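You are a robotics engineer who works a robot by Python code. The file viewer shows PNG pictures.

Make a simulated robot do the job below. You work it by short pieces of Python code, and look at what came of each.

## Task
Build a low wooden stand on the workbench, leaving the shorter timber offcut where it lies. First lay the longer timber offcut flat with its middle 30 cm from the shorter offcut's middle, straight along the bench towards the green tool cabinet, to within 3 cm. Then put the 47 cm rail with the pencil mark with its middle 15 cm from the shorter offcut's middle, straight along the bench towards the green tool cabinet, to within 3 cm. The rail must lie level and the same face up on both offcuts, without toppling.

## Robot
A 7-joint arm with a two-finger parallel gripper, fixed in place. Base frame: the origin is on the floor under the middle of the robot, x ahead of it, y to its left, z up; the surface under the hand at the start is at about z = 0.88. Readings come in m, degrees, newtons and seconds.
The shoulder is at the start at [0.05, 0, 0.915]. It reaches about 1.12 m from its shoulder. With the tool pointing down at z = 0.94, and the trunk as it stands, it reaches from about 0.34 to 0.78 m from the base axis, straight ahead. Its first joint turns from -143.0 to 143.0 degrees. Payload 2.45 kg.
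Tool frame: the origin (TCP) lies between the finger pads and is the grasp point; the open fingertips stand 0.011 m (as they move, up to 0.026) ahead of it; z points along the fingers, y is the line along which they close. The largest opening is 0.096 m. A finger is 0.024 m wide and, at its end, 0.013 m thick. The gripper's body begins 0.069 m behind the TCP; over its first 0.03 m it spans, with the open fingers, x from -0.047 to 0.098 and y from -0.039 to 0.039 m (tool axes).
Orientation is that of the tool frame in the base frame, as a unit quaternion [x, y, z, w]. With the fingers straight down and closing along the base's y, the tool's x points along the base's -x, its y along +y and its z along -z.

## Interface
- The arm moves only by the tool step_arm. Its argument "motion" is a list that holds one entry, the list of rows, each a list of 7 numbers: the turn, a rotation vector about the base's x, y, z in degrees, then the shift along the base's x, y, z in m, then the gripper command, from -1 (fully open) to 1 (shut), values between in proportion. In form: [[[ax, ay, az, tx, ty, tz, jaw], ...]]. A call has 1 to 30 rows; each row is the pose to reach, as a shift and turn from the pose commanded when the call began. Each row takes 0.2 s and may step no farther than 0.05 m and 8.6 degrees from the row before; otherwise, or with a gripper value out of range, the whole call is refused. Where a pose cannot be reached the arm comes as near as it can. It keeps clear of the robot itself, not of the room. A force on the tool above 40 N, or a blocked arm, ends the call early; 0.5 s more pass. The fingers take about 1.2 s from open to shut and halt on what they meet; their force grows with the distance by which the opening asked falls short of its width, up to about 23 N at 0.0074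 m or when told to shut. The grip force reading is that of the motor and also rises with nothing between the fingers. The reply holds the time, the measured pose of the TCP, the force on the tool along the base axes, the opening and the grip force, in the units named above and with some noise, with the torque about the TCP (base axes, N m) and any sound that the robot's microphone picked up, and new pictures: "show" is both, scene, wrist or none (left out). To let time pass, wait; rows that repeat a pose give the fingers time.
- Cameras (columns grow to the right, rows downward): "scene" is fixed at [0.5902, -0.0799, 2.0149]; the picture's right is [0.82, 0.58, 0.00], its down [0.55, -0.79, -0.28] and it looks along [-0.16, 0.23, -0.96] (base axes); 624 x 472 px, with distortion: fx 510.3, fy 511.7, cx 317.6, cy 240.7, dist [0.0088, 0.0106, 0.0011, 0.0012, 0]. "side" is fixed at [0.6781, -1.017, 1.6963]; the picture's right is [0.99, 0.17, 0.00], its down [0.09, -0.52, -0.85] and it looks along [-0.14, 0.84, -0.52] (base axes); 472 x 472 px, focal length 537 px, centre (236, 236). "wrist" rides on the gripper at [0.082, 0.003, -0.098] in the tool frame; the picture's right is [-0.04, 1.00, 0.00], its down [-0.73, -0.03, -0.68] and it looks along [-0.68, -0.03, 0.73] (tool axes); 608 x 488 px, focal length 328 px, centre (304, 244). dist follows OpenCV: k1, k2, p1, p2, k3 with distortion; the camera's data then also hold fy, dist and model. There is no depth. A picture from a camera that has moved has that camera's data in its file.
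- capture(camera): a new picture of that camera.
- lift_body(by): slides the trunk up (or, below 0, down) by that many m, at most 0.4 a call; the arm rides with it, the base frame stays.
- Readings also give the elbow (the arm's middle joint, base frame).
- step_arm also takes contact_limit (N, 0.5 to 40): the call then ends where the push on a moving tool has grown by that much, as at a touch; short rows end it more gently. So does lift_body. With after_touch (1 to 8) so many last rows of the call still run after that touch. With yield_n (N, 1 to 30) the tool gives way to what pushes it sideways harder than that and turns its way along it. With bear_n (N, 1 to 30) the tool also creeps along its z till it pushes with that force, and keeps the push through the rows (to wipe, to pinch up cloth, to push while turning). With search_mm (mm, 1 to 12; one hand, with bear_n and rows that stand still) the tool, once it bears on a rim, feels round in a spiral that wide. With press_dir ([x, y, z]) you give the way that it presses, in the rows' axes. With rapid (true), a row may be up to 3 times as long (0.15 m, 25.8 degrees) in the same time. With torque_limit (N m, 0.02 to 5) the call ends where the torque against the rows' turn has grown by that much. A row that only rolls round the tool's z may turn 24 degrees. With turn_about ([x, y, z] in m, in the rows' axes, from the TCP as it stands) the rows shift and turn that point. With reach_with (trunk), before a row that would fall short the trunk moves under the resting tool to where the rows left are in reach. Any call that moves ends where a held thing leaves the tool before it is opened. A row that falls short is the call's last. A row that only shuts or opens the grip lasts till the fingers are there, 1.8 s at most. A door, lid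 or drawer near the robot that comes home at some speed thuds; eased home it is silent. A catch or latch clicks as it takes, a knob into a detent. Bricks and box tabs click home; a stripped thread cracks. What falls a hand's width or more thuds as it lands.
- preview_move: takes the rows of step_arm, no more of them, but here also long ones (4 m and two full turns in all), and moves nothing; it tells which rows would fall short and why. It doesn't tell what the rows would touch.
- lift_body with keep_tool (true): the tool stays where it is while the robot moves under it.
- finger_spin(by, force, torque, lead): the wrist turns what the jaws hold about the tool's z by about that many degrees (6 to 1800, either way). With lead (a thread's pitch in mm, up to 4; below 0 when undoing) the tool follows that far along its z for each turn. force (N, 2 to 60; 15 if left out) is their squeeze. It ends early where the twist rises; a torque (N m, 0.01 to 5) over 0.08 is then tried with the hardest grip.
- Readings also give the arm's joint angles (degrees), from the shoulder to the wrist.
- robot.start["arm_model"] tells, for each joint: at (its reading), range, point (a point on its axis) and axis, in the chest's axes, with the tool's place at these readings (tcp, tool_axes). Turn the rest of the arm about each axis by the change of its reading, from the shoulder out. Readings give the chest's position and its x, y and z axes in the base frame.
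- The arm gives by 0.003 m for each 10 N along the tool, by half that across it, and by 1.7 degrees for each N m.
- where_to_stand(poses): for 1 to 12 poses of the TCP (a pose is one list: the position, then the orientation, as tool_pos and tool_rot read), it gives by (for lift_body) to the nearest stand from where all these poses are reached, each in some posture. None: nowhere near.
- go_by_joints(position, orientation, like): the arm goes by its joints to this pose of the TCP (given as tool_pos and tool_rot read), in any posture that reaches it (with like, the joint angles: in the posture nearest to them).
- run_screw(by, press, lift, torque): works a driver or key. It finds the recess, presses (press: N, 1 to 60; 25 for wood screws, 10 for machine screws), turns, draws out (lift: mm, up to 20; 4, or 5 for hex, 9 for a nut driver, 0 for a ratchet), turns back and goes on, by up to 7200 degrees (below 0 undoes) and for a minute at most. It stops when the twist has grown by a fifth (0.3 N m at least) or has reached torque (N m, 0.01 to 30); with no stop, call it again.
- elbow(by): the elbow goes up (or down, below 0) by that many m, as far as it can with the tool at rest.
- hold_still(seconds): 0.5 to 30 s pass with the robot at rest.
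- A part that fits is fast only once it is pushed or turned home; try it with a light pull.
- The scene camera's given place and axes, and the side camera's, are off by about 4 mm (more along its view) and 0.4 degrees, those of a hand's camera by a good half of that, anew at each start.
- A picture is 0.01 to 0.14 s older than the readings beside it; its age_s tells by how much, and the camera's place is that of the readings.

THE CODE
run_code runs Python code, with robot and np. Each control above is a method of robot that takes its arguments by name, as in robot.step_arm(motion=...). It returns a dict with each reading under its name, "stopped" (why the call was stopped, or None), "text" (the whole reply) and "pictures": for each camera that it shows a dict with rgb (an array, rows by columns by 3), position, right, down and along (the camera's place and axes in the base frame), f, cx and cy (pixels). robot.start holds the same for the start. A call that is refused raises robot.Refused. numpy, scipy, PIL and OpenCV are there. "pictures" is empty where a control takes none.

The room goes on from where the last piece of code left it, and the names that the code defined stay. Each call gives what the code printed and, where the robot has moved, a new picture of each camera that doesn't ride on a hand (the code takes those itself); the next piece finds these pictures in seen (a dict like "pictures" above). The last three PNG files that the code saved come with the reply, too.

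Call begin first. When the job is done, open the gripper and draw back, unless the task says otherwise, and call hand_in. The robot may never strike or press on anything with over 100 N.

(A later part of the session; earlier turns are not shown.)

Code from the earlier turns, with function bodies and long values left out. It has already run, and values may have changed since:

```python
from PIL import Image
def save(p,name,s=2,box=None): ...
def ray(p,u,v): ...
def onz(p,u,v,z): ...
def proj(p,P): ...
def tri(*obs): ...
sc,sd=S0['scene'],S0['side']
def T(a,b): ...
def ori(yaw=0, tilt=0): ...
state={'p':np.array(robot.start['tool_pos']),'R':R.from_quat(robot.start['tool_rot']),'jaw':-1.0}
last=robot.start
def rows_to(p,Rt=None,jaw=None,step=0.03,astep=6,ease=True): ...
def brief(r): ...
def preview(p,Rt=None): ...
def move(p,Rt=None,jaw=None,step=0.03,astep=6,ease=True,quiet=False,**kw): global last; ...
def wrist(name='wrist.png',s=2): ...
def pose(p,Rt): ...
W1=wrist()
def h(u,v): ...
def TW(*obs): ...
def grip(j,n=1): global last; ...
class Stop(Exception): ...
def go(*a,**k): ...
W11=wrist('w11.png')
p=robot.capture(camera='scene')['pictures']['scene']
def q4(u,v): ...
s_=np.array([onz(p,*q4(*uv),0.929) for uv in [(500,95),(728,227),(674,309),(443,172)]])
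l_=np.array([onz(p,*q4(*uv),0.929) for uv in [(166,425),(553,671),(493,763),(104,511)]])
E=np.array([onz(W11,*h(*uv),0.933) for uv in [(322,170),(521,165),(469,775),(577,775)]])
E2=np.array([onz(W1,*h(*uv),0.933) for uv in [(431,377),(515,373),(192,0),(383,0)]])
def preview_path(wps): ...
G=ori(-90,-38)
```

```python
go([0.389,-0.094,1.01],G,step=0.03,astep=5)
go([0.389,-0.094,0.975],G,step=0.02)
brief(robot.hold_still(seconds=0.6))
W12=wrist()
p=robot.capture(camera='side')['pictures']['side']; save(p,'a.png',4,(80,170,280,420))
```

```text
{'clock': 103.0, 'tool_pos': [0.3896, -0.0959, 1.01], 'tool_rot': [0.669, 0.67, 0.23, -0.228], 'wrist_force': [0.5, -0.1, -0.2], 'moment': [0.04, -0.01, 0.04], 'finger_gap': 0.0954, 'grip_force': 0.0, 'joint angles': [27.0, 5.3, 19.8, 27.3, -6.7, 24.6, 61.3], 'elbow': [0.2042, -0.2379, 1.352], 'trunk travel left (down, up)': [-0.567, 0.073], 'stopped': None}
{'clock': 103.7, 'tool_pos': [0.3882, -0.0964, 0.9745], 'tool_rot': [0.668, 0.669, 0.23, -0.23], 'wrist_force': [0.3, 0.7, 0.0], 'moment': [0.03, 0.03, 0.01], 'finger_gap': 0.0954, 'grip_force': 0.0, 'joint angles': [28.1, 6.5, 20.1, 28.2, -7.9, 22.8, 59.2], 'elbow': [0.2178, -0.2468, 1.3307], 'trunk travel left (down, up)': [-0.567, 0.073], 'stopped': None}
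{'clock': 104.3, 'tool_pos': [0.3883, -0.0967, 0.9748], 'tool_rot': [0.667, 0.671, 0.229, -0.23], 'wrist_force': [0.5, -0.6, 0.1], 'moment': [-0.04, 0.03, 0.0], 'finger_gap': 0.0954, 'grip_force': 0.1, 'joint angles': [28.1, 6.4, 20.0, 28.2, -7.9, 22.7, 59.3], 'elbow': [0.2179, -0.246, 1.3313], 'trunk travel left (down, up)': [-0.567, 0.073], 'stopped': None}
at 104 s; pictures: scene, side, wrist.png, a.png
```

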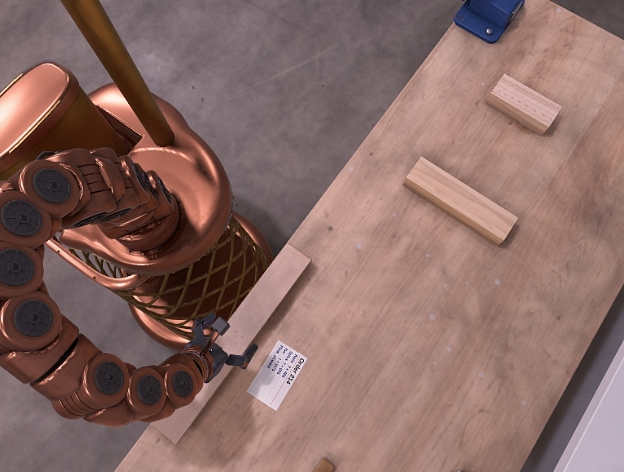

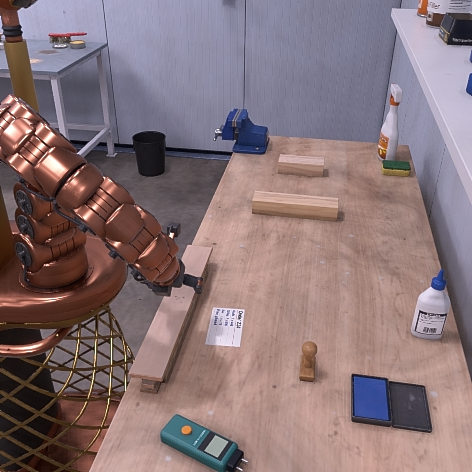

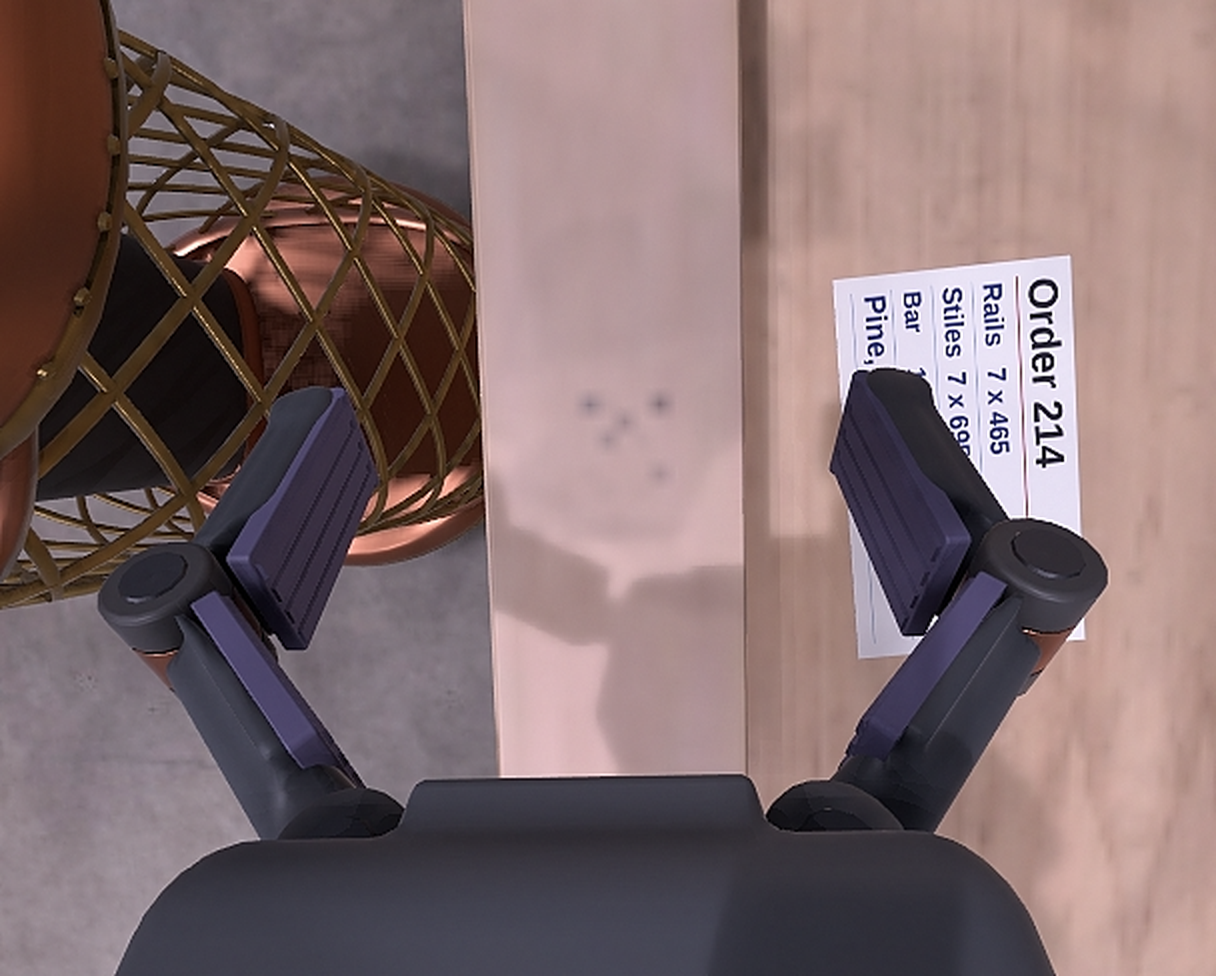

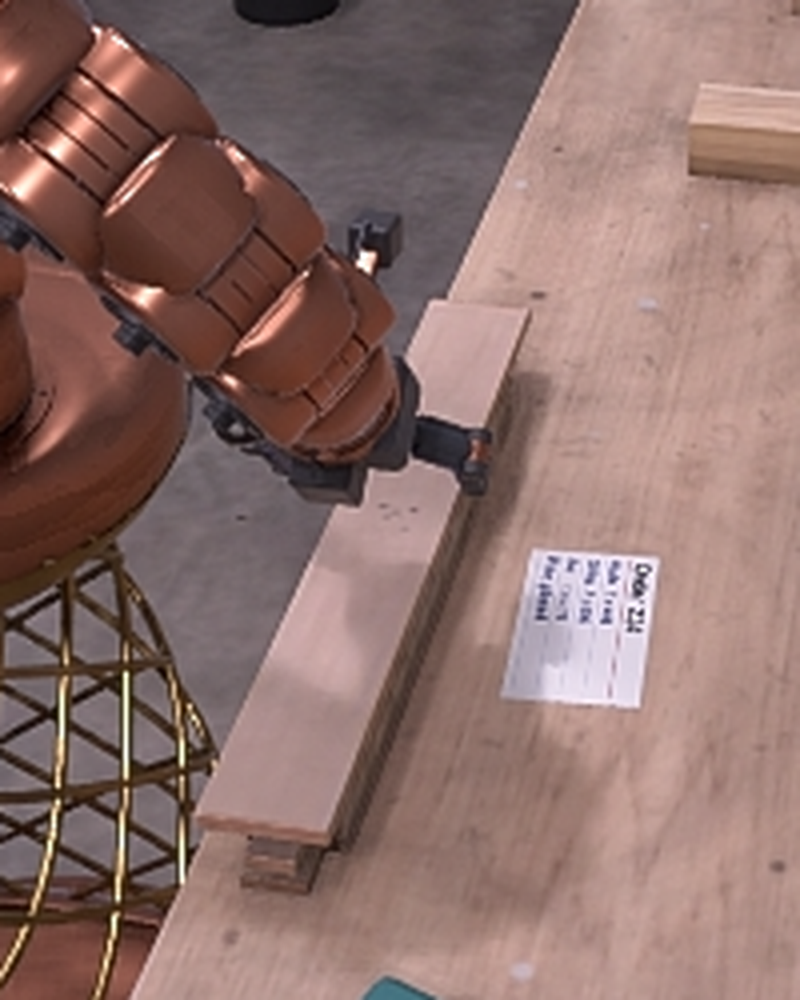

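```python
for uv in [(624,422),(464,0),(738,0),(499,775),(747,772)]: print(onz(W12,*h(*uv),0.933))
TW((W12,(590,404)),(W11,(491,647))); TW((W12,(661,404)),(W11,(523,647)))
go([0.3895,-0.092,0.927],G,step=0.01,contact_limit=5)
grip(-0.5); grip(-0.42); brief(grip(1.0,5))
brief(robot.hold_still(seconds=0.6))
Wa=wrist('a.png')
```

```text
[ 0.3911 -0.0899  0.933 ]
[0.3546 0.0149 0.933 ]
[0.4219 0.0118 0.933 ]
[ 0.3543 -0.1845  0.933 ]
[ 0.4215 -0.1848  0.933 ]
[ 0.383  -0.0851  0.9341] [0.0005 0.0005]
[ 0.4003 -0.0855  0.9343] [0.0004 0.0004]
{'clock': 106.7, 'tool_pos': [0.3889, -0.0917, 0.9254], 'tool_rot': [0.668, 0.67, 0.229, -0.23], 'wrist_force': [0.1, 0.0, 0.5], 'moment': [0.01, 0.02, -0.03], 'finger_gap': 0.0954, 'grip_force': 0.1, 'joint angles': [29.0, 8.2, 20.2, 29.2, -9.2, 20.0, 56.8], 'elbow': [0.2371, -0.2593, 1.301], 'trunk travel left (down, up)': [-0.567, 0.073], 'stopped': None}
{'clock': 109.7, 'tool_pos': [0.3891, -0.0918, 0.9257], 'tool_rot': [0.669, 0.669, 0.23, -0.227], 'wrist_force': [0.9, -3.0, 1.1], 'moment': [0.06, 0.04, 0.06], 'finger_gap': 0.0666, 'grip_force': 22.1, 'joint angles': [29.0, 8.2, 20.2, 29.3, -9.2, 20.0, 56.9], 'elbow': [0.2333, -0.2591, 1.2986], 'trunk travel left (down, up)': [-0.567, 0.073], 'stopped': None}
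{'clock': 110.3, 'tool_pos': [0.389, -0.0917, 0.9257], 'tool_rot': [0.669, 0.669, 0.23, -0.227], 'wrist_force': [1.4, -1.9, 1.4], 'moment': [-0.06, 0.04, 0.01], 'finger_gap': 0.0666, 'grip_force': 22.5, 'joint angles': [29.0, 8.2, 20.2, 29.3, -9.2, 20.0, 56.9], 'elbow': [0.2333, -0.2591, 1.2986], 'trunk travel left (down, up)': [-0.567, 0.073], 'stopped': None}
at 110 s; pictures: scene, side, a.png
```

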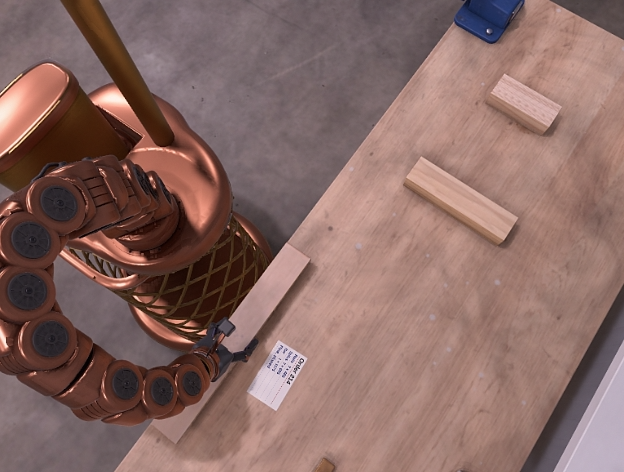

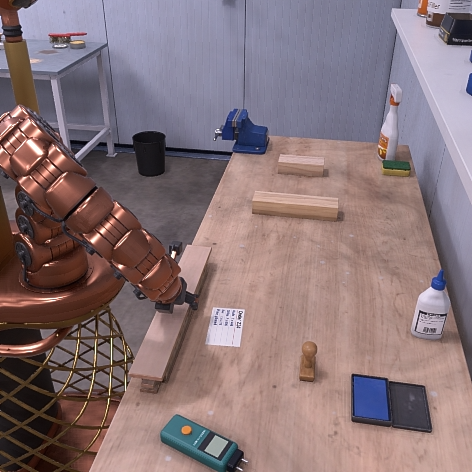

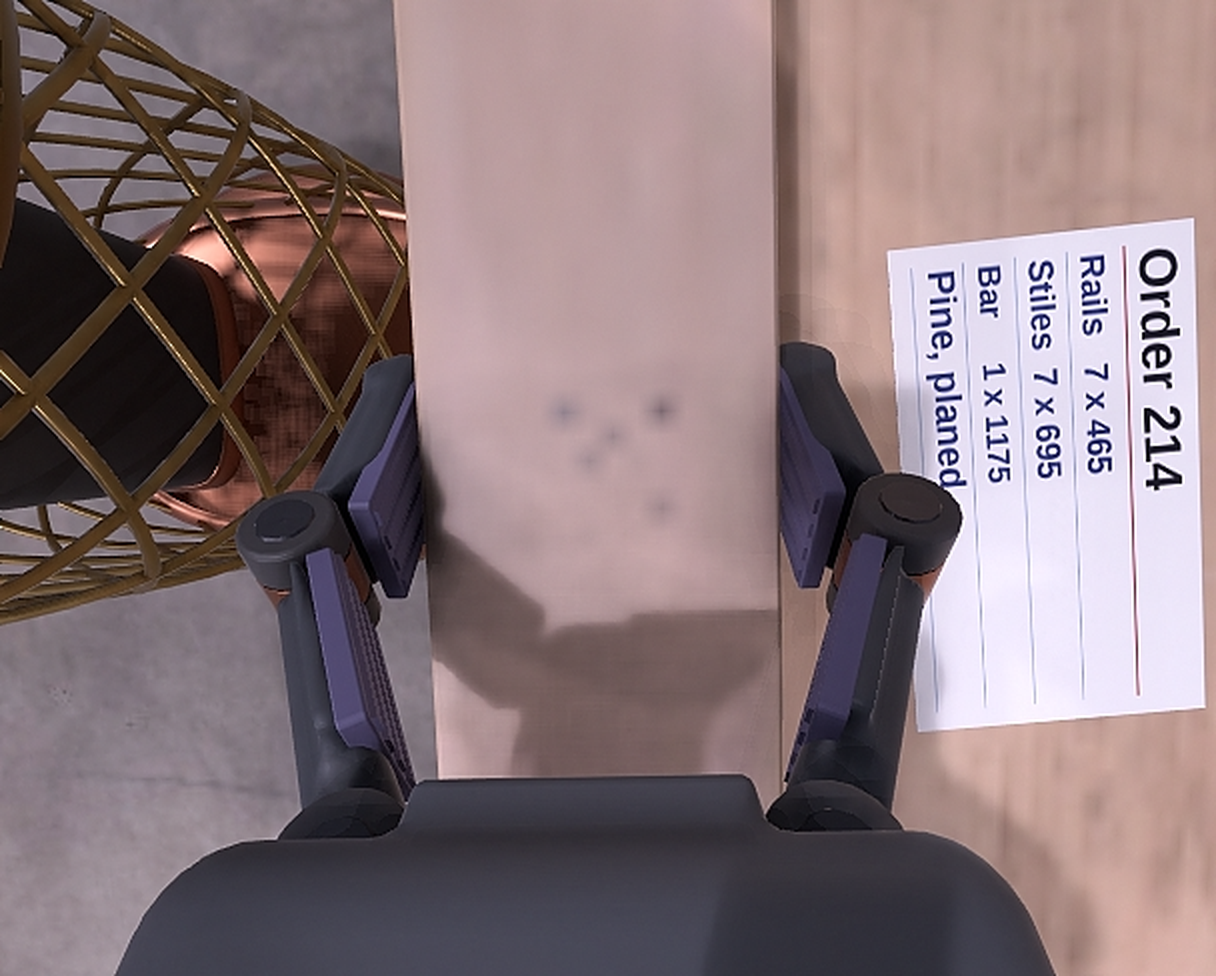

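```python
pick_p=np.array(last['tool_pos'])
go(state['p']+[0.002,0,0.014],step=0.003,quiet=True)
brief(robot.hold_still(seconds=2.0))
Wb=wrist('b.png')
p=robot.capture(camera='side')['pictures']['side']; save(p,'a.png',5,(100,220,260,420))
```

```text
{'clock': 114.2, 'tool_pos': [0.3914, -0.0928, 0.942], 'tool_rot': [0.669, 0.669, 0.229, -0.227], 'wrist_force': [0.0, 0.6, -5.6], 'moment': [-0.12, -0.05, 0.02], 'finger_gap': 0.0666, 'grip_force': 22.6, 'joint angles': [28.3, 7.6, 20.4, 28.9, -9.3, 20.8, 58.2], 'elbow': [0.2312, -0.2517, 1.3121], 'trunk travel left (down, up)': [-0.567, 0.073], 'stopped': None}
at 114 s; pictures: scene, side, b.png, a.png
```

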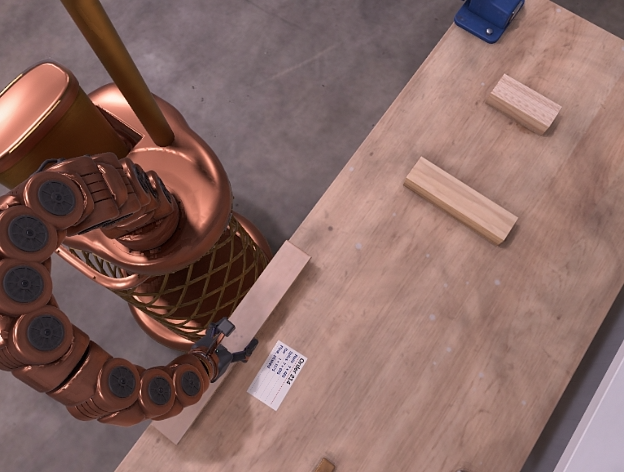

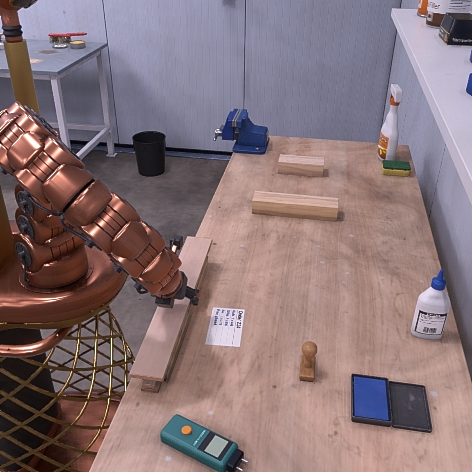

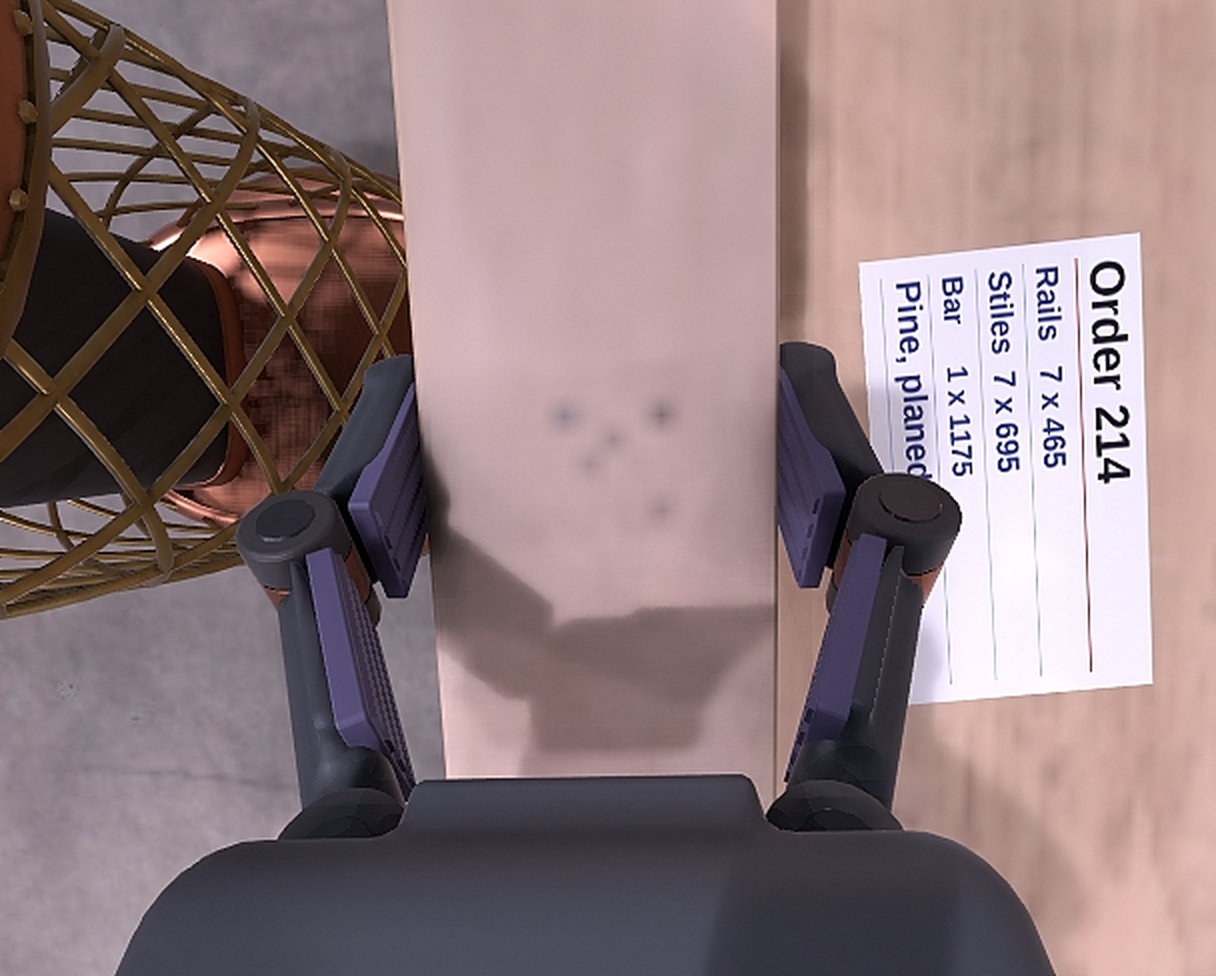

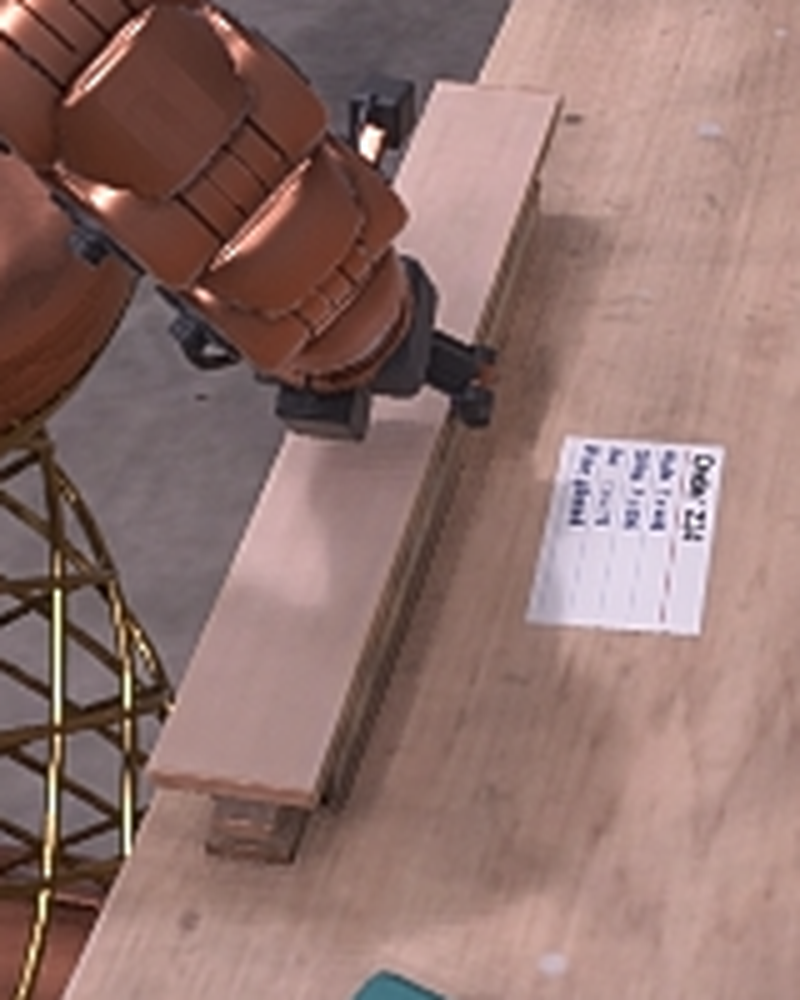

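```python
def avg(n=10):
    Fs=[];Ms=[]
    for i in range(n):
        r=robot.hold_still(seconds=0.5); Fs.append(r['wrist_force']); Ms.append(r['moment'])
    Fs=np.array(Fs);Ms=np.array(Ms)
    print('F',Fs.mean(0),Fs.std(0),'M',Ms.mean(0),Ms.std(0),r['tool_pos'],r['finger_gap']); return Fs.mean(0),Ms.mean(0)
avg(12)
p=robot.capture(camera='side')['pictures']['side']; save(p,'a.png',5,(100,220,260,420))
```

```text
F [-0.1667  0.1333 -5.5917] [0.4269 0.4441 0.5894] M [-0.1192  0.0167 -0.0133] [0.0475 0.0137 0.0361] [0.3914, -0.0928, 0.942] 0.0666
at 120 s; pictures: scene, side, a.png
```

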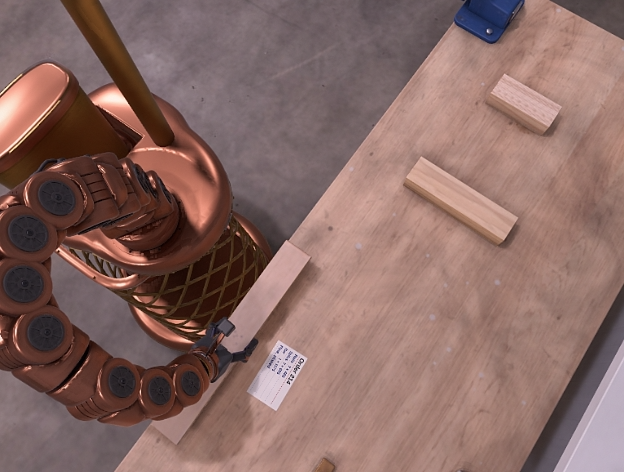

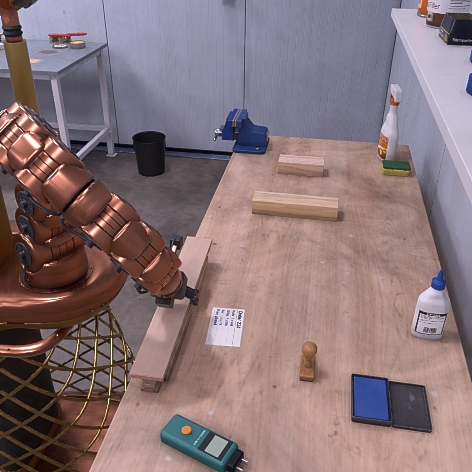

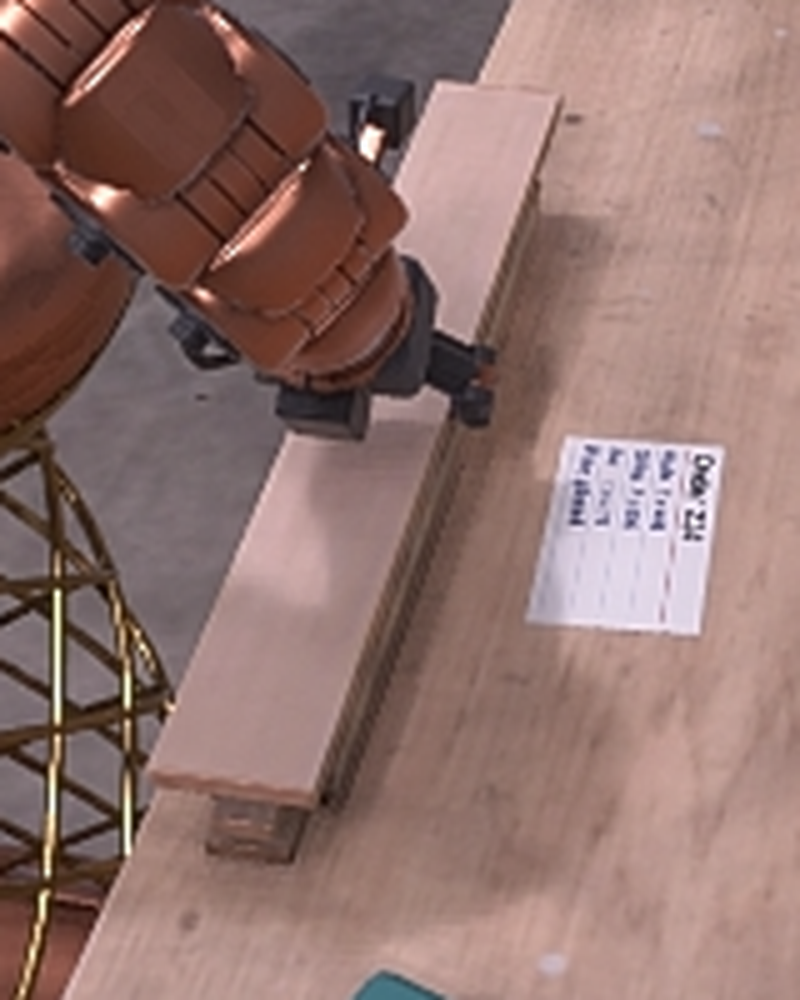

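```python
ims=[]
for i in range(4):
    go(state['p']+[0,0,0.002],step=0.0005,ease=False,quiet=True)
    F,M=avg(6); print(last['tool_rot'])
    p=robot.capture(camera='side')['pictures']['side']; ims.append(p['rgb'][220:420,110:240])
Image.fromarray(np.hstack(ims)).resize((130*4*3,600),Image.LANCZOS).save('a.png')
Wb=wrist('b.png')
```

```text
F [-0.4833  0.3167 -5.2833] [0.5459 0.4879 0.414 ] M [-0.0817  0.0167 -0.01  ] [0.0234 0.0236 0.0153] [0.3918, -0.0928, 0.9448] 0.0666
[0.668, 0.67, 0.23, -0.228]
F [ 0.0833  0.1167 -5.6333] [0.2911 0.769  0.7565] M [-0.0817  0.0083  0.0167] [0.0505 0.0234 0.0364] [0.3927, -0.0927, 0.9456] 0.0666
[0.668, 0.669, 0.231, -0.229]
F [-0.0667 -0.2167 -5.55  ] [0.4853 0.5367 0.4153] M [-0.0933  0.     -0.0083] [0.0325 0.0224 0.0285] [0.3918, -0.0929, 0.9465] 0.0666
[0.668, 0.669, 0.231, -0.228]
F [-0.2333 -0.1167 -5.3833] [0.4714 0.2911 0.5814] M [-0.0983  0.0117 -0.01  ] [0.0358 0.0227 0.0289] [0.3923, -0.0942, 0.9495] 0.0666
[0.668, 0.67, 0.231, -0.228]
at 137 s; pictures: scene, side, a.png, b.png
```

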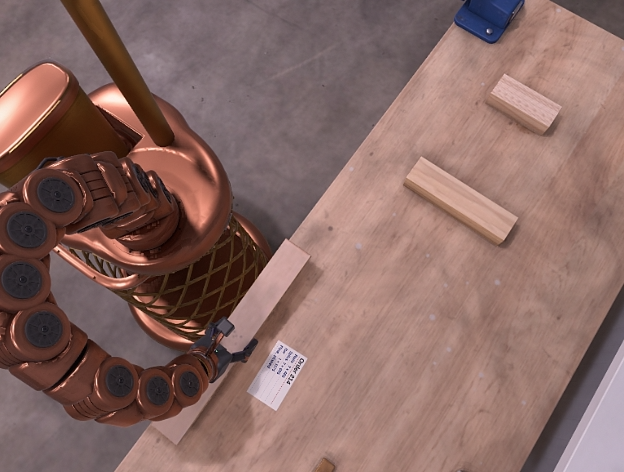

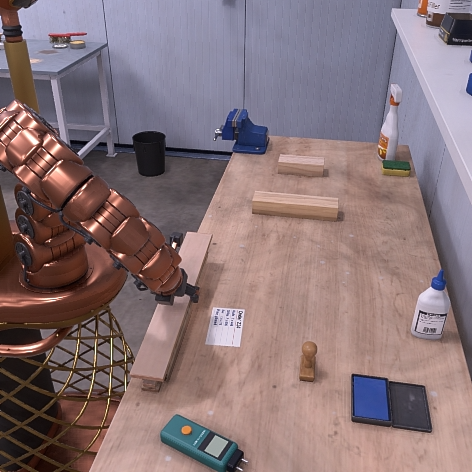

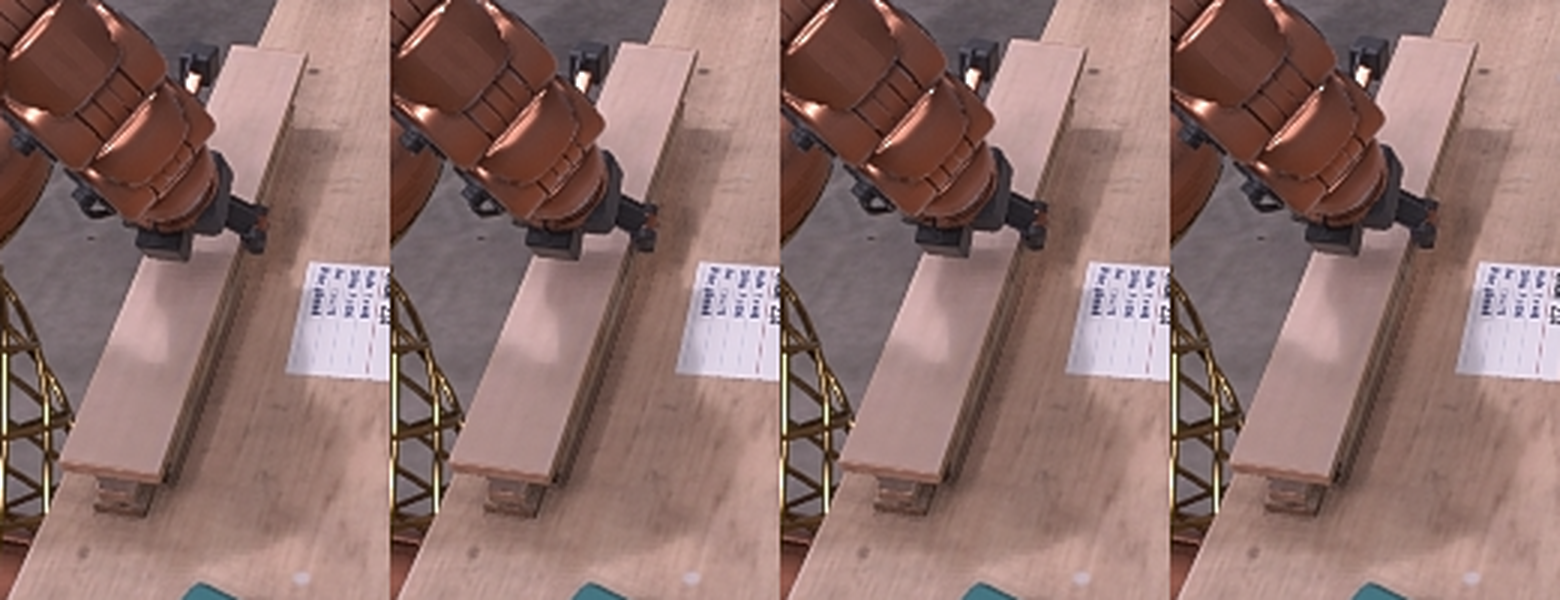

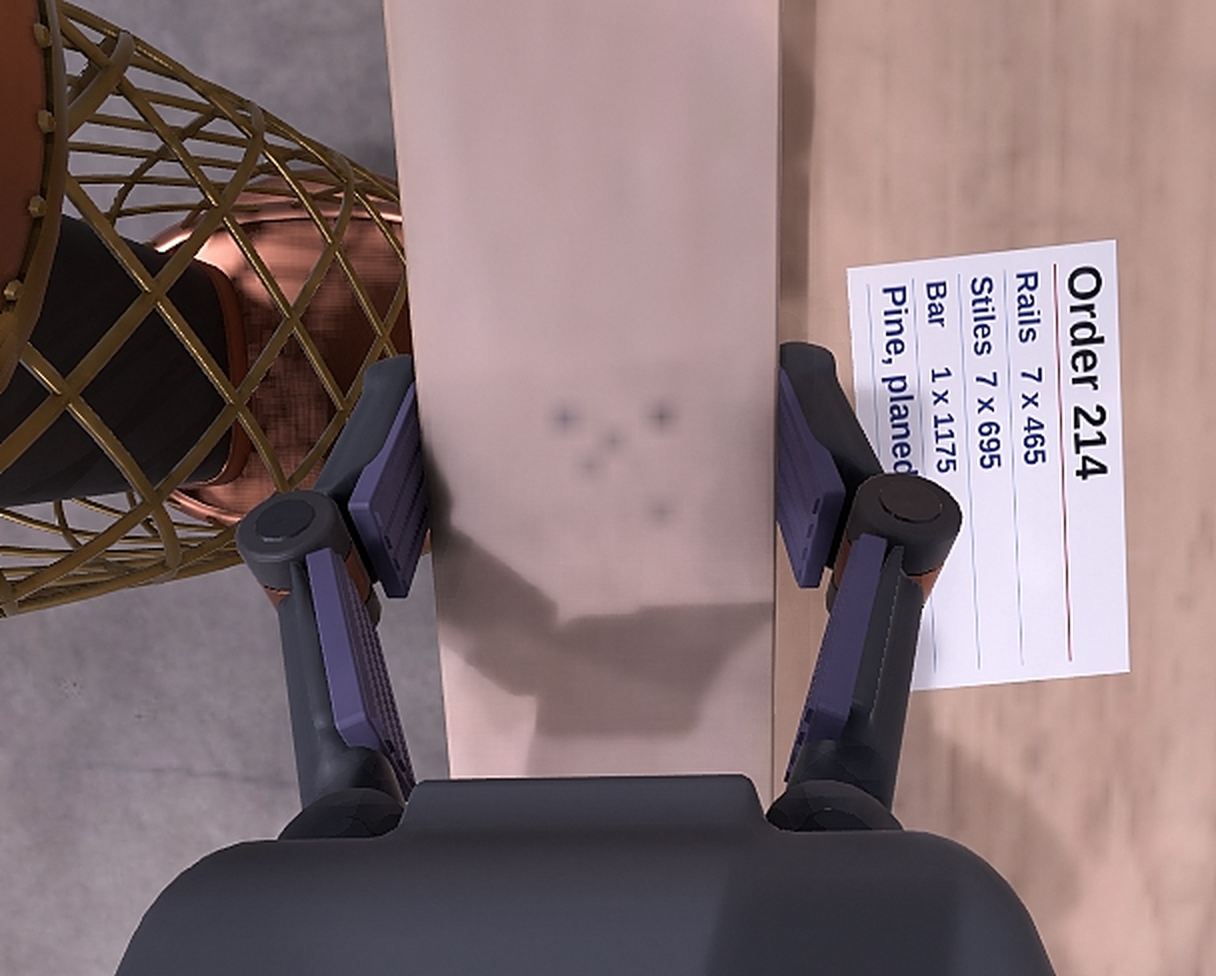

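```python
r=move([0.3895,-0.092,0.9265],G,step=0.002,ease=False,contact_limit=9)
brief(robot.hold_still(seconds=0.6))
p=robot.capture(camera='side')['pictures']['side']; save(p,'a.png',5,(100,220,260,420))
```

```text
{'clock': 140.1, 'tool_pos': [0.3906, -0.0922, 0.926], 'tool_rot': [0.668, 0.669, 0.23, -0.23], 'wrist_force': [0.5, 0.1, -4.8], 'moment': [-0.07, 0.03, 0.04], 'finger_gap': 0.0666, 'grip_force': 22.4, 'joint angles': [29.0, 8.2, 20.5, 29.2, -9.7, 20.0, 57.1], 'elbow': [0.2363, -0.2584, 1.2995], 'trunk travel left (down, up)': [-0.567, 0.073], 'stopped': None}
{'clock': 140.7, 'tool_pos': [0.3906, -0.0923, 0.926], 'tool_rot': [0.668, 0.669, 0.23, -0.23], 'wrist_force': [-0.7, 0.1, -5.8], 'moment': [-0.17, 0.02, -0.02], 'finger_gap': 0.0666, 'grip_force': 22.4, 'joint angles': [29.0, 8.2, 20.6, 29.2, -9.7, 20.0, 57.1], 'elbow': [0.2363, -0.2584, 1.2995], 'trunk travel left (down, up)': [-0.567, 0.073], 'stopped': None}
at 141 s; pictures: scene, side, a.png
```

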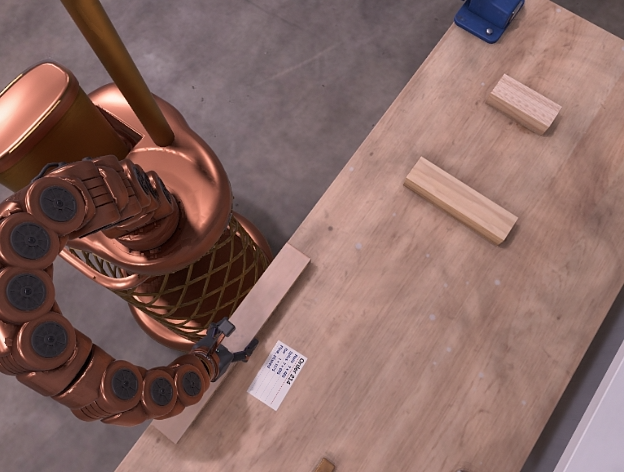

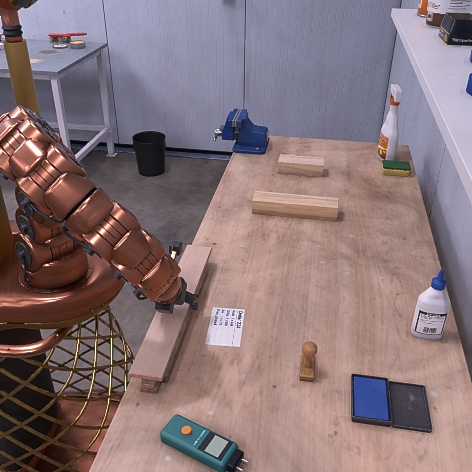

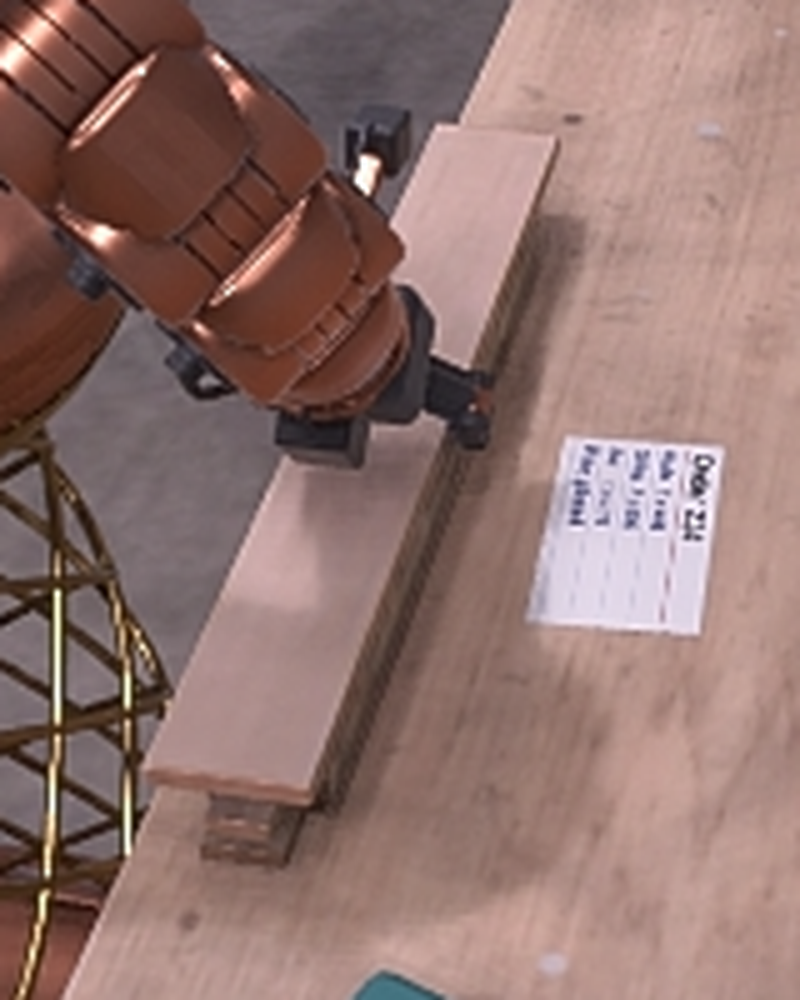

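```python
go(state['p']+[0,0,-0.001],quiet=True)
grip(-0.55); brief(grip(-0.8))
go([0.390,-0.1105,0.9265],G,step=0.005,contact_limit=5)
grip(-0.5); grip(-0.42); brief(grip(1.0,5))
pick_p=np.array(last['tool_pos'])
Wa=wrist('a0.png')
go(state['p']+[0.0,0,0.012],step=0.0015,quiet=True)
avg(8)
Wb=wrist('b.png')
p=robot.capture(camera='side')['pictures']['side']; save(p,'a.png',5,(100,220,260,420))
```

```text
{'clock': 142.8, 'tool_pos': [0.39, -0.0927, 0.9271], 'tool_rot': [0.668, 0.669, 0.231, -0.23], 'wrist_force': [0.2, -0.7, 0.3], 'moment': [0.02, 0.0, 0.01], 'finger_gap': 0.0863, 'grip_force': 0.1, 'joint angles': [28.9, 8.2, 20.5, 29.2, -9.6, 20.1, 57.1], 'elbow': [0.2335, -0.2614, 1.3008], 'trunk travel left (down, up)': [-0.568, 0.072], 'stopped': None}
{'clock': 144.2, 'tool_pos': [0.3902, -0.1109, 0.9268], 'tool_rot': [0.668, 0.669, 0.231, -0.23], 'wrist_force': [0.9, -1.8, 0.6], 'moment': [0.01, 0.04, 0.03], 'finger_gap': 0.0863, 'grip_force': 0.1, 'joint angles': [29.5, 8.6, 20.8, 28.3, -10.2, 21.0, 55.8], 'elbow': [0.2326, -0.2658, 1.2978], 'trunk travel left (down, up)': [-0.568, 0.072], 'stopped': None}
{'clock': 146.9, 'tool_pos': [0.3901, -0.1111, 0.9273], 'tool_rot': [0.668, 0.669, 0.231, -0.23], 'wrist_force': [0.2, -0.3, 1.3], 'moment': [0.03, -0.02, -0.02], 'finger_gap': 0.0668, 'grip_force': 22.9, 'joint angles': [29.5, 8.6, 20.8, 28.3, -10.2, 21.1, 55.7], 'elbow': [0.2358, -0.2671, 1.3014], 'trunk travel left (down, up)': [-0.568, 0.072], 'stopped': None}
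F [-0.0875 -0.1125 -5.875 ] [0.4456 0.679  0.5426] M [-0.0775  0.0037 -0.0163] [0.0148 0.0132 0.0229] [0.3911, -0.1115, 0.939] 0.0668
at 153 s; pictures: scene, side, a0.png, b.png, a.png
```

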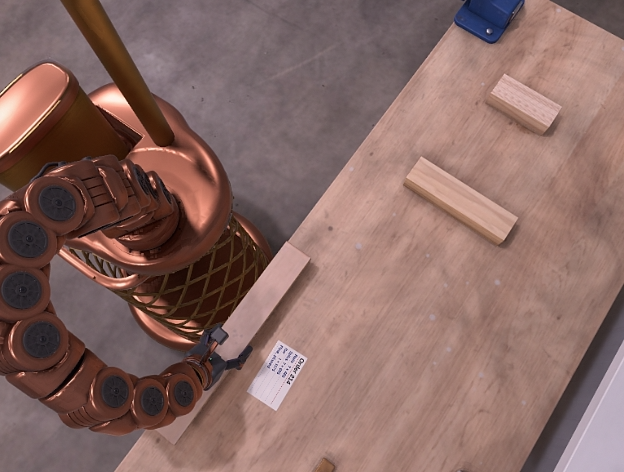

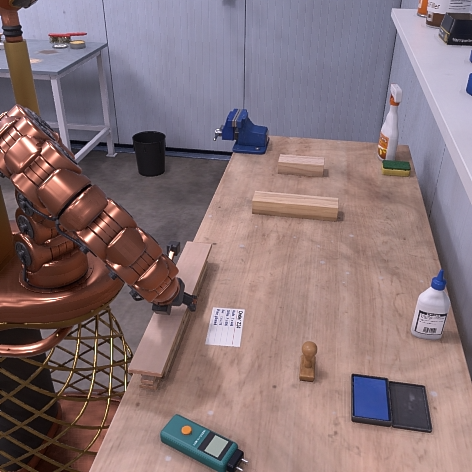

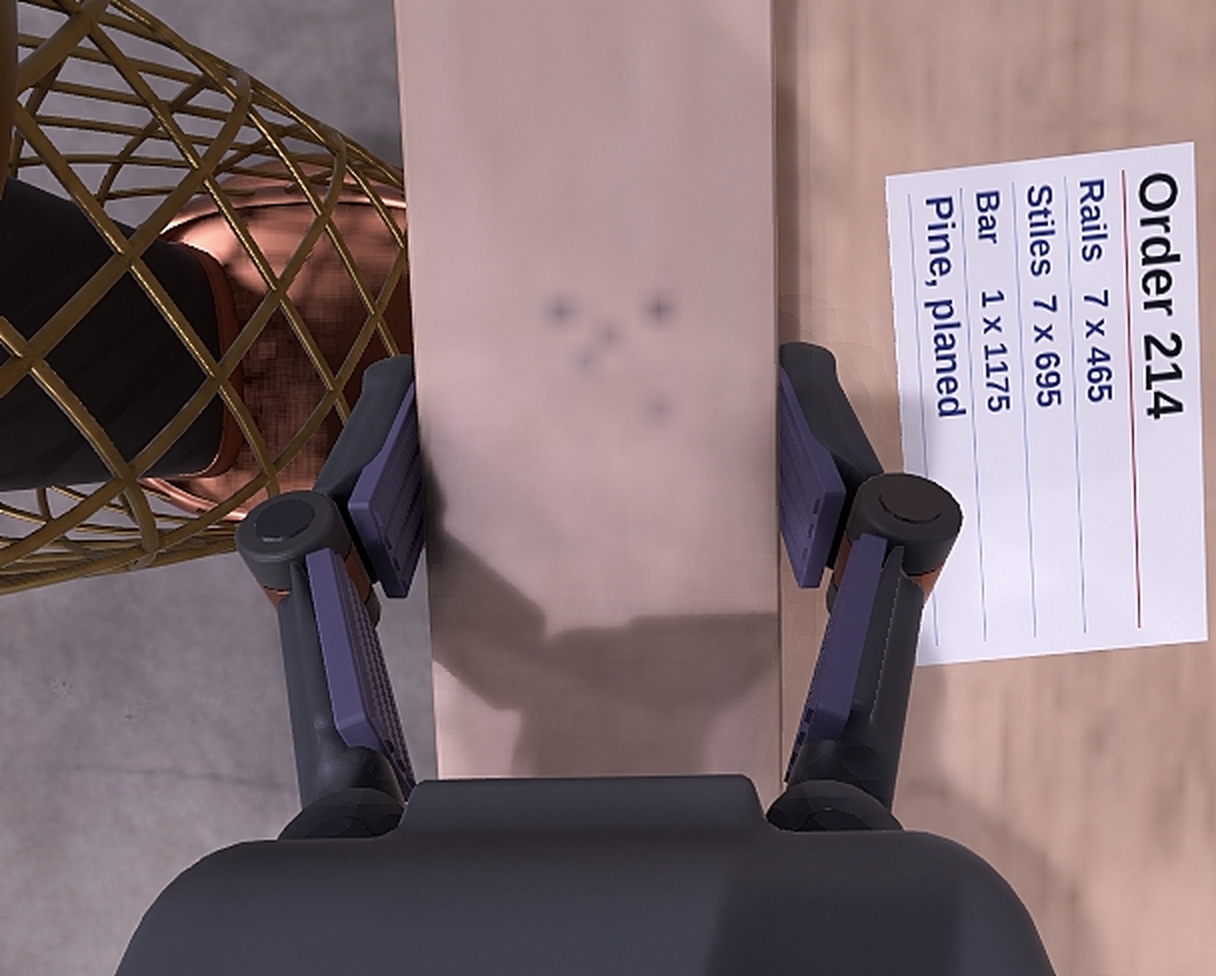

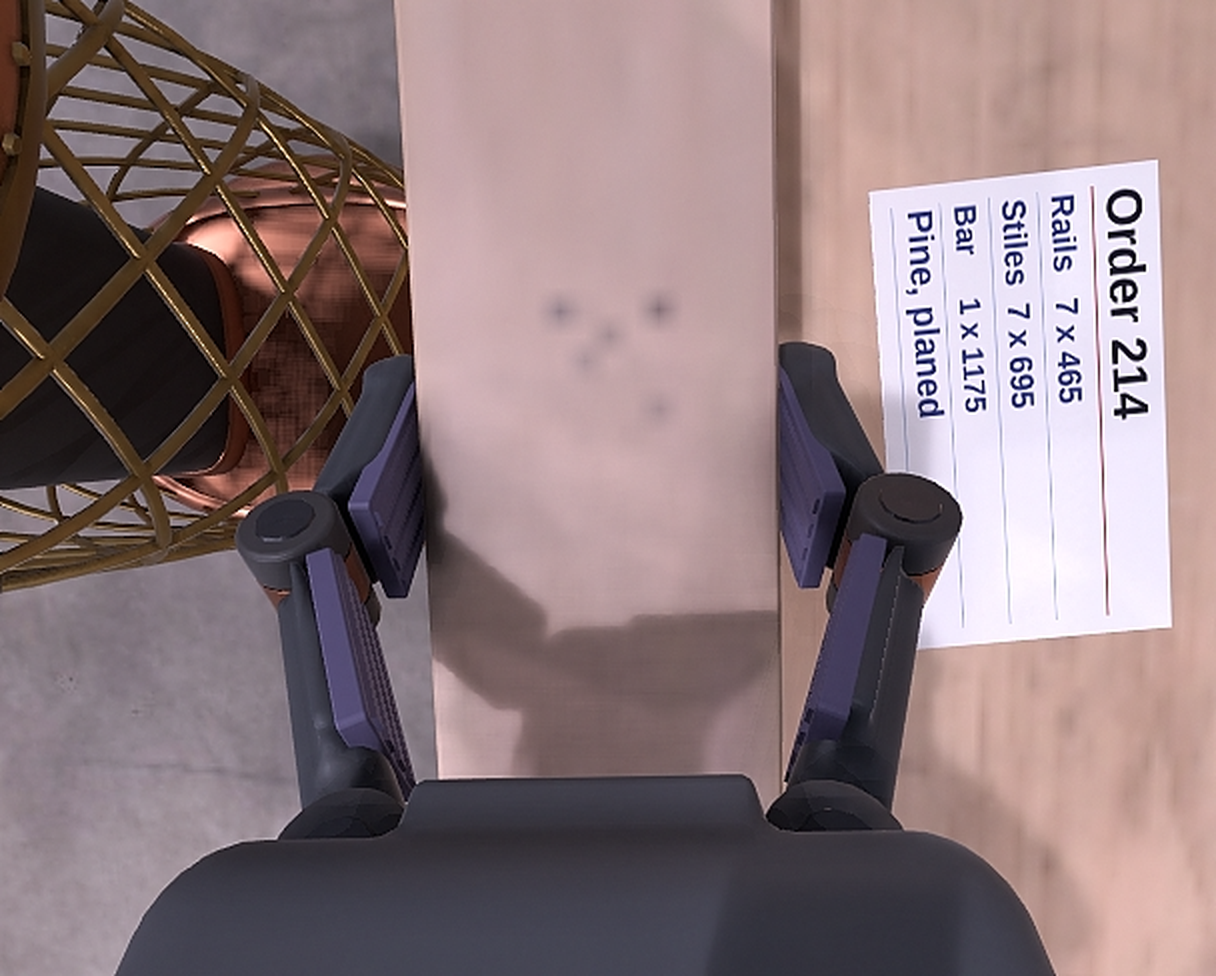

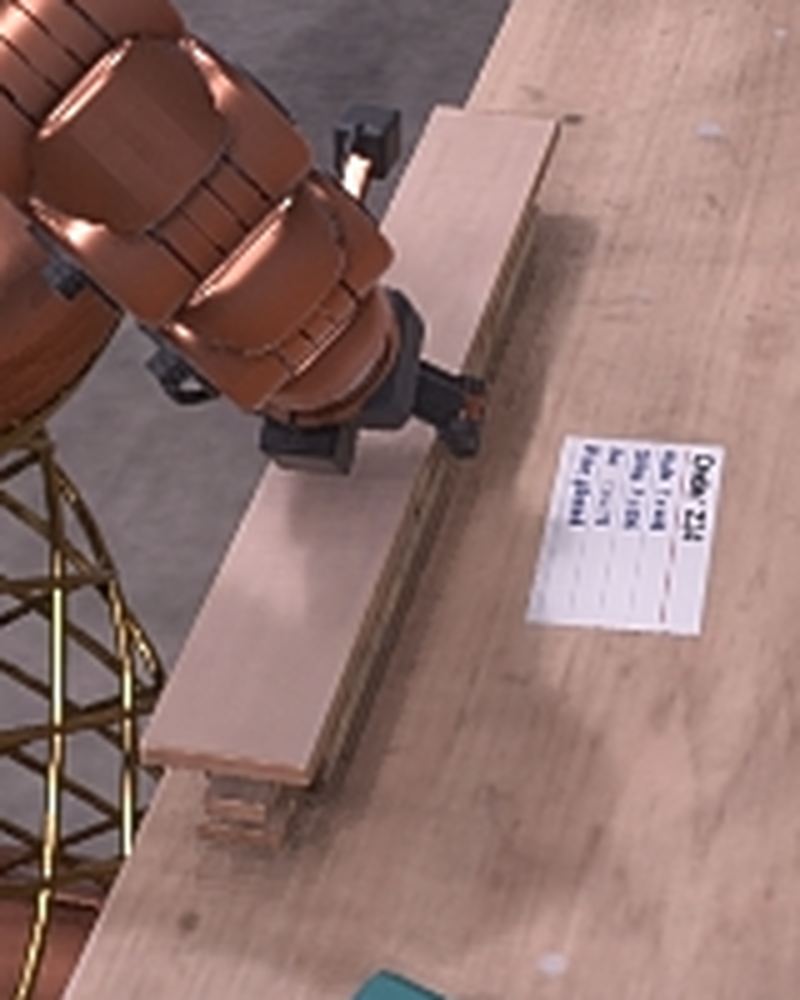

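```python
go([0.395,-0.11,0.947],step=0.002,quiet=True)
go([0.50,-0.01,0.947],step=0.007)
go([0.615,0.09,0.947],step=0.007)
avg(4)
Wb=wrist('b.png')
p=robot.capture(camera='side')['pictures']['side']; save(p,'a.png',4,(180,130,380,360))
```

```text
{'clock': 161.0, 'tool_pos': [0.5008, -0.0099, 0.9473], 'tool_rot': [0.668, 0.669, 0.229, -0.23], 'wrist_force': [0.4, -0.3, -6.5], 'moment': [-0.14, 0.0, 0.01], 'finger_gap': 0.0668, 'grip_force': 22.8, 'joint angles': [9.2, 9.8, 18.5, 25.2, 2.7, 20.5, 64.0], 'elbow': [0.3339, -0.1885, 1.3092], 'trunk travel left (down, up)': [-0.568, 0.072], 'stopped': None}
{'clock': 166.8, 'tool_pos': [0.6129, 0.0896, 0.9472], 'tool_rot': [0.669, 0.669, 0.23, -0.23], 'wrist_force': [-0.1, -0.6, -6.1], 'moment': [-0.08, 0.02, -0.01], 'finger_gap': 0.0668, 'grip_force': 23.5, 'joint angles': [-7.9, 13.9, 16.0, 19.0, 14.6, 22.5, 70.3], 'elbow': [0.4296, -0.0868, 1.2865], 'trunk travel left (down, up)': [-0.568, 0.072], 'stopped': None}
F [ 0.075 -0.075 -5.775] [0.2046 0.1785 0.712 ] M [-0.08   0.01   0.005] [0.0235 0.0071 0.0218] [0.6128, 0.0895, 0.9473] 0.0668
at 169 s; pictures: scene, side, b.png, a.png
```

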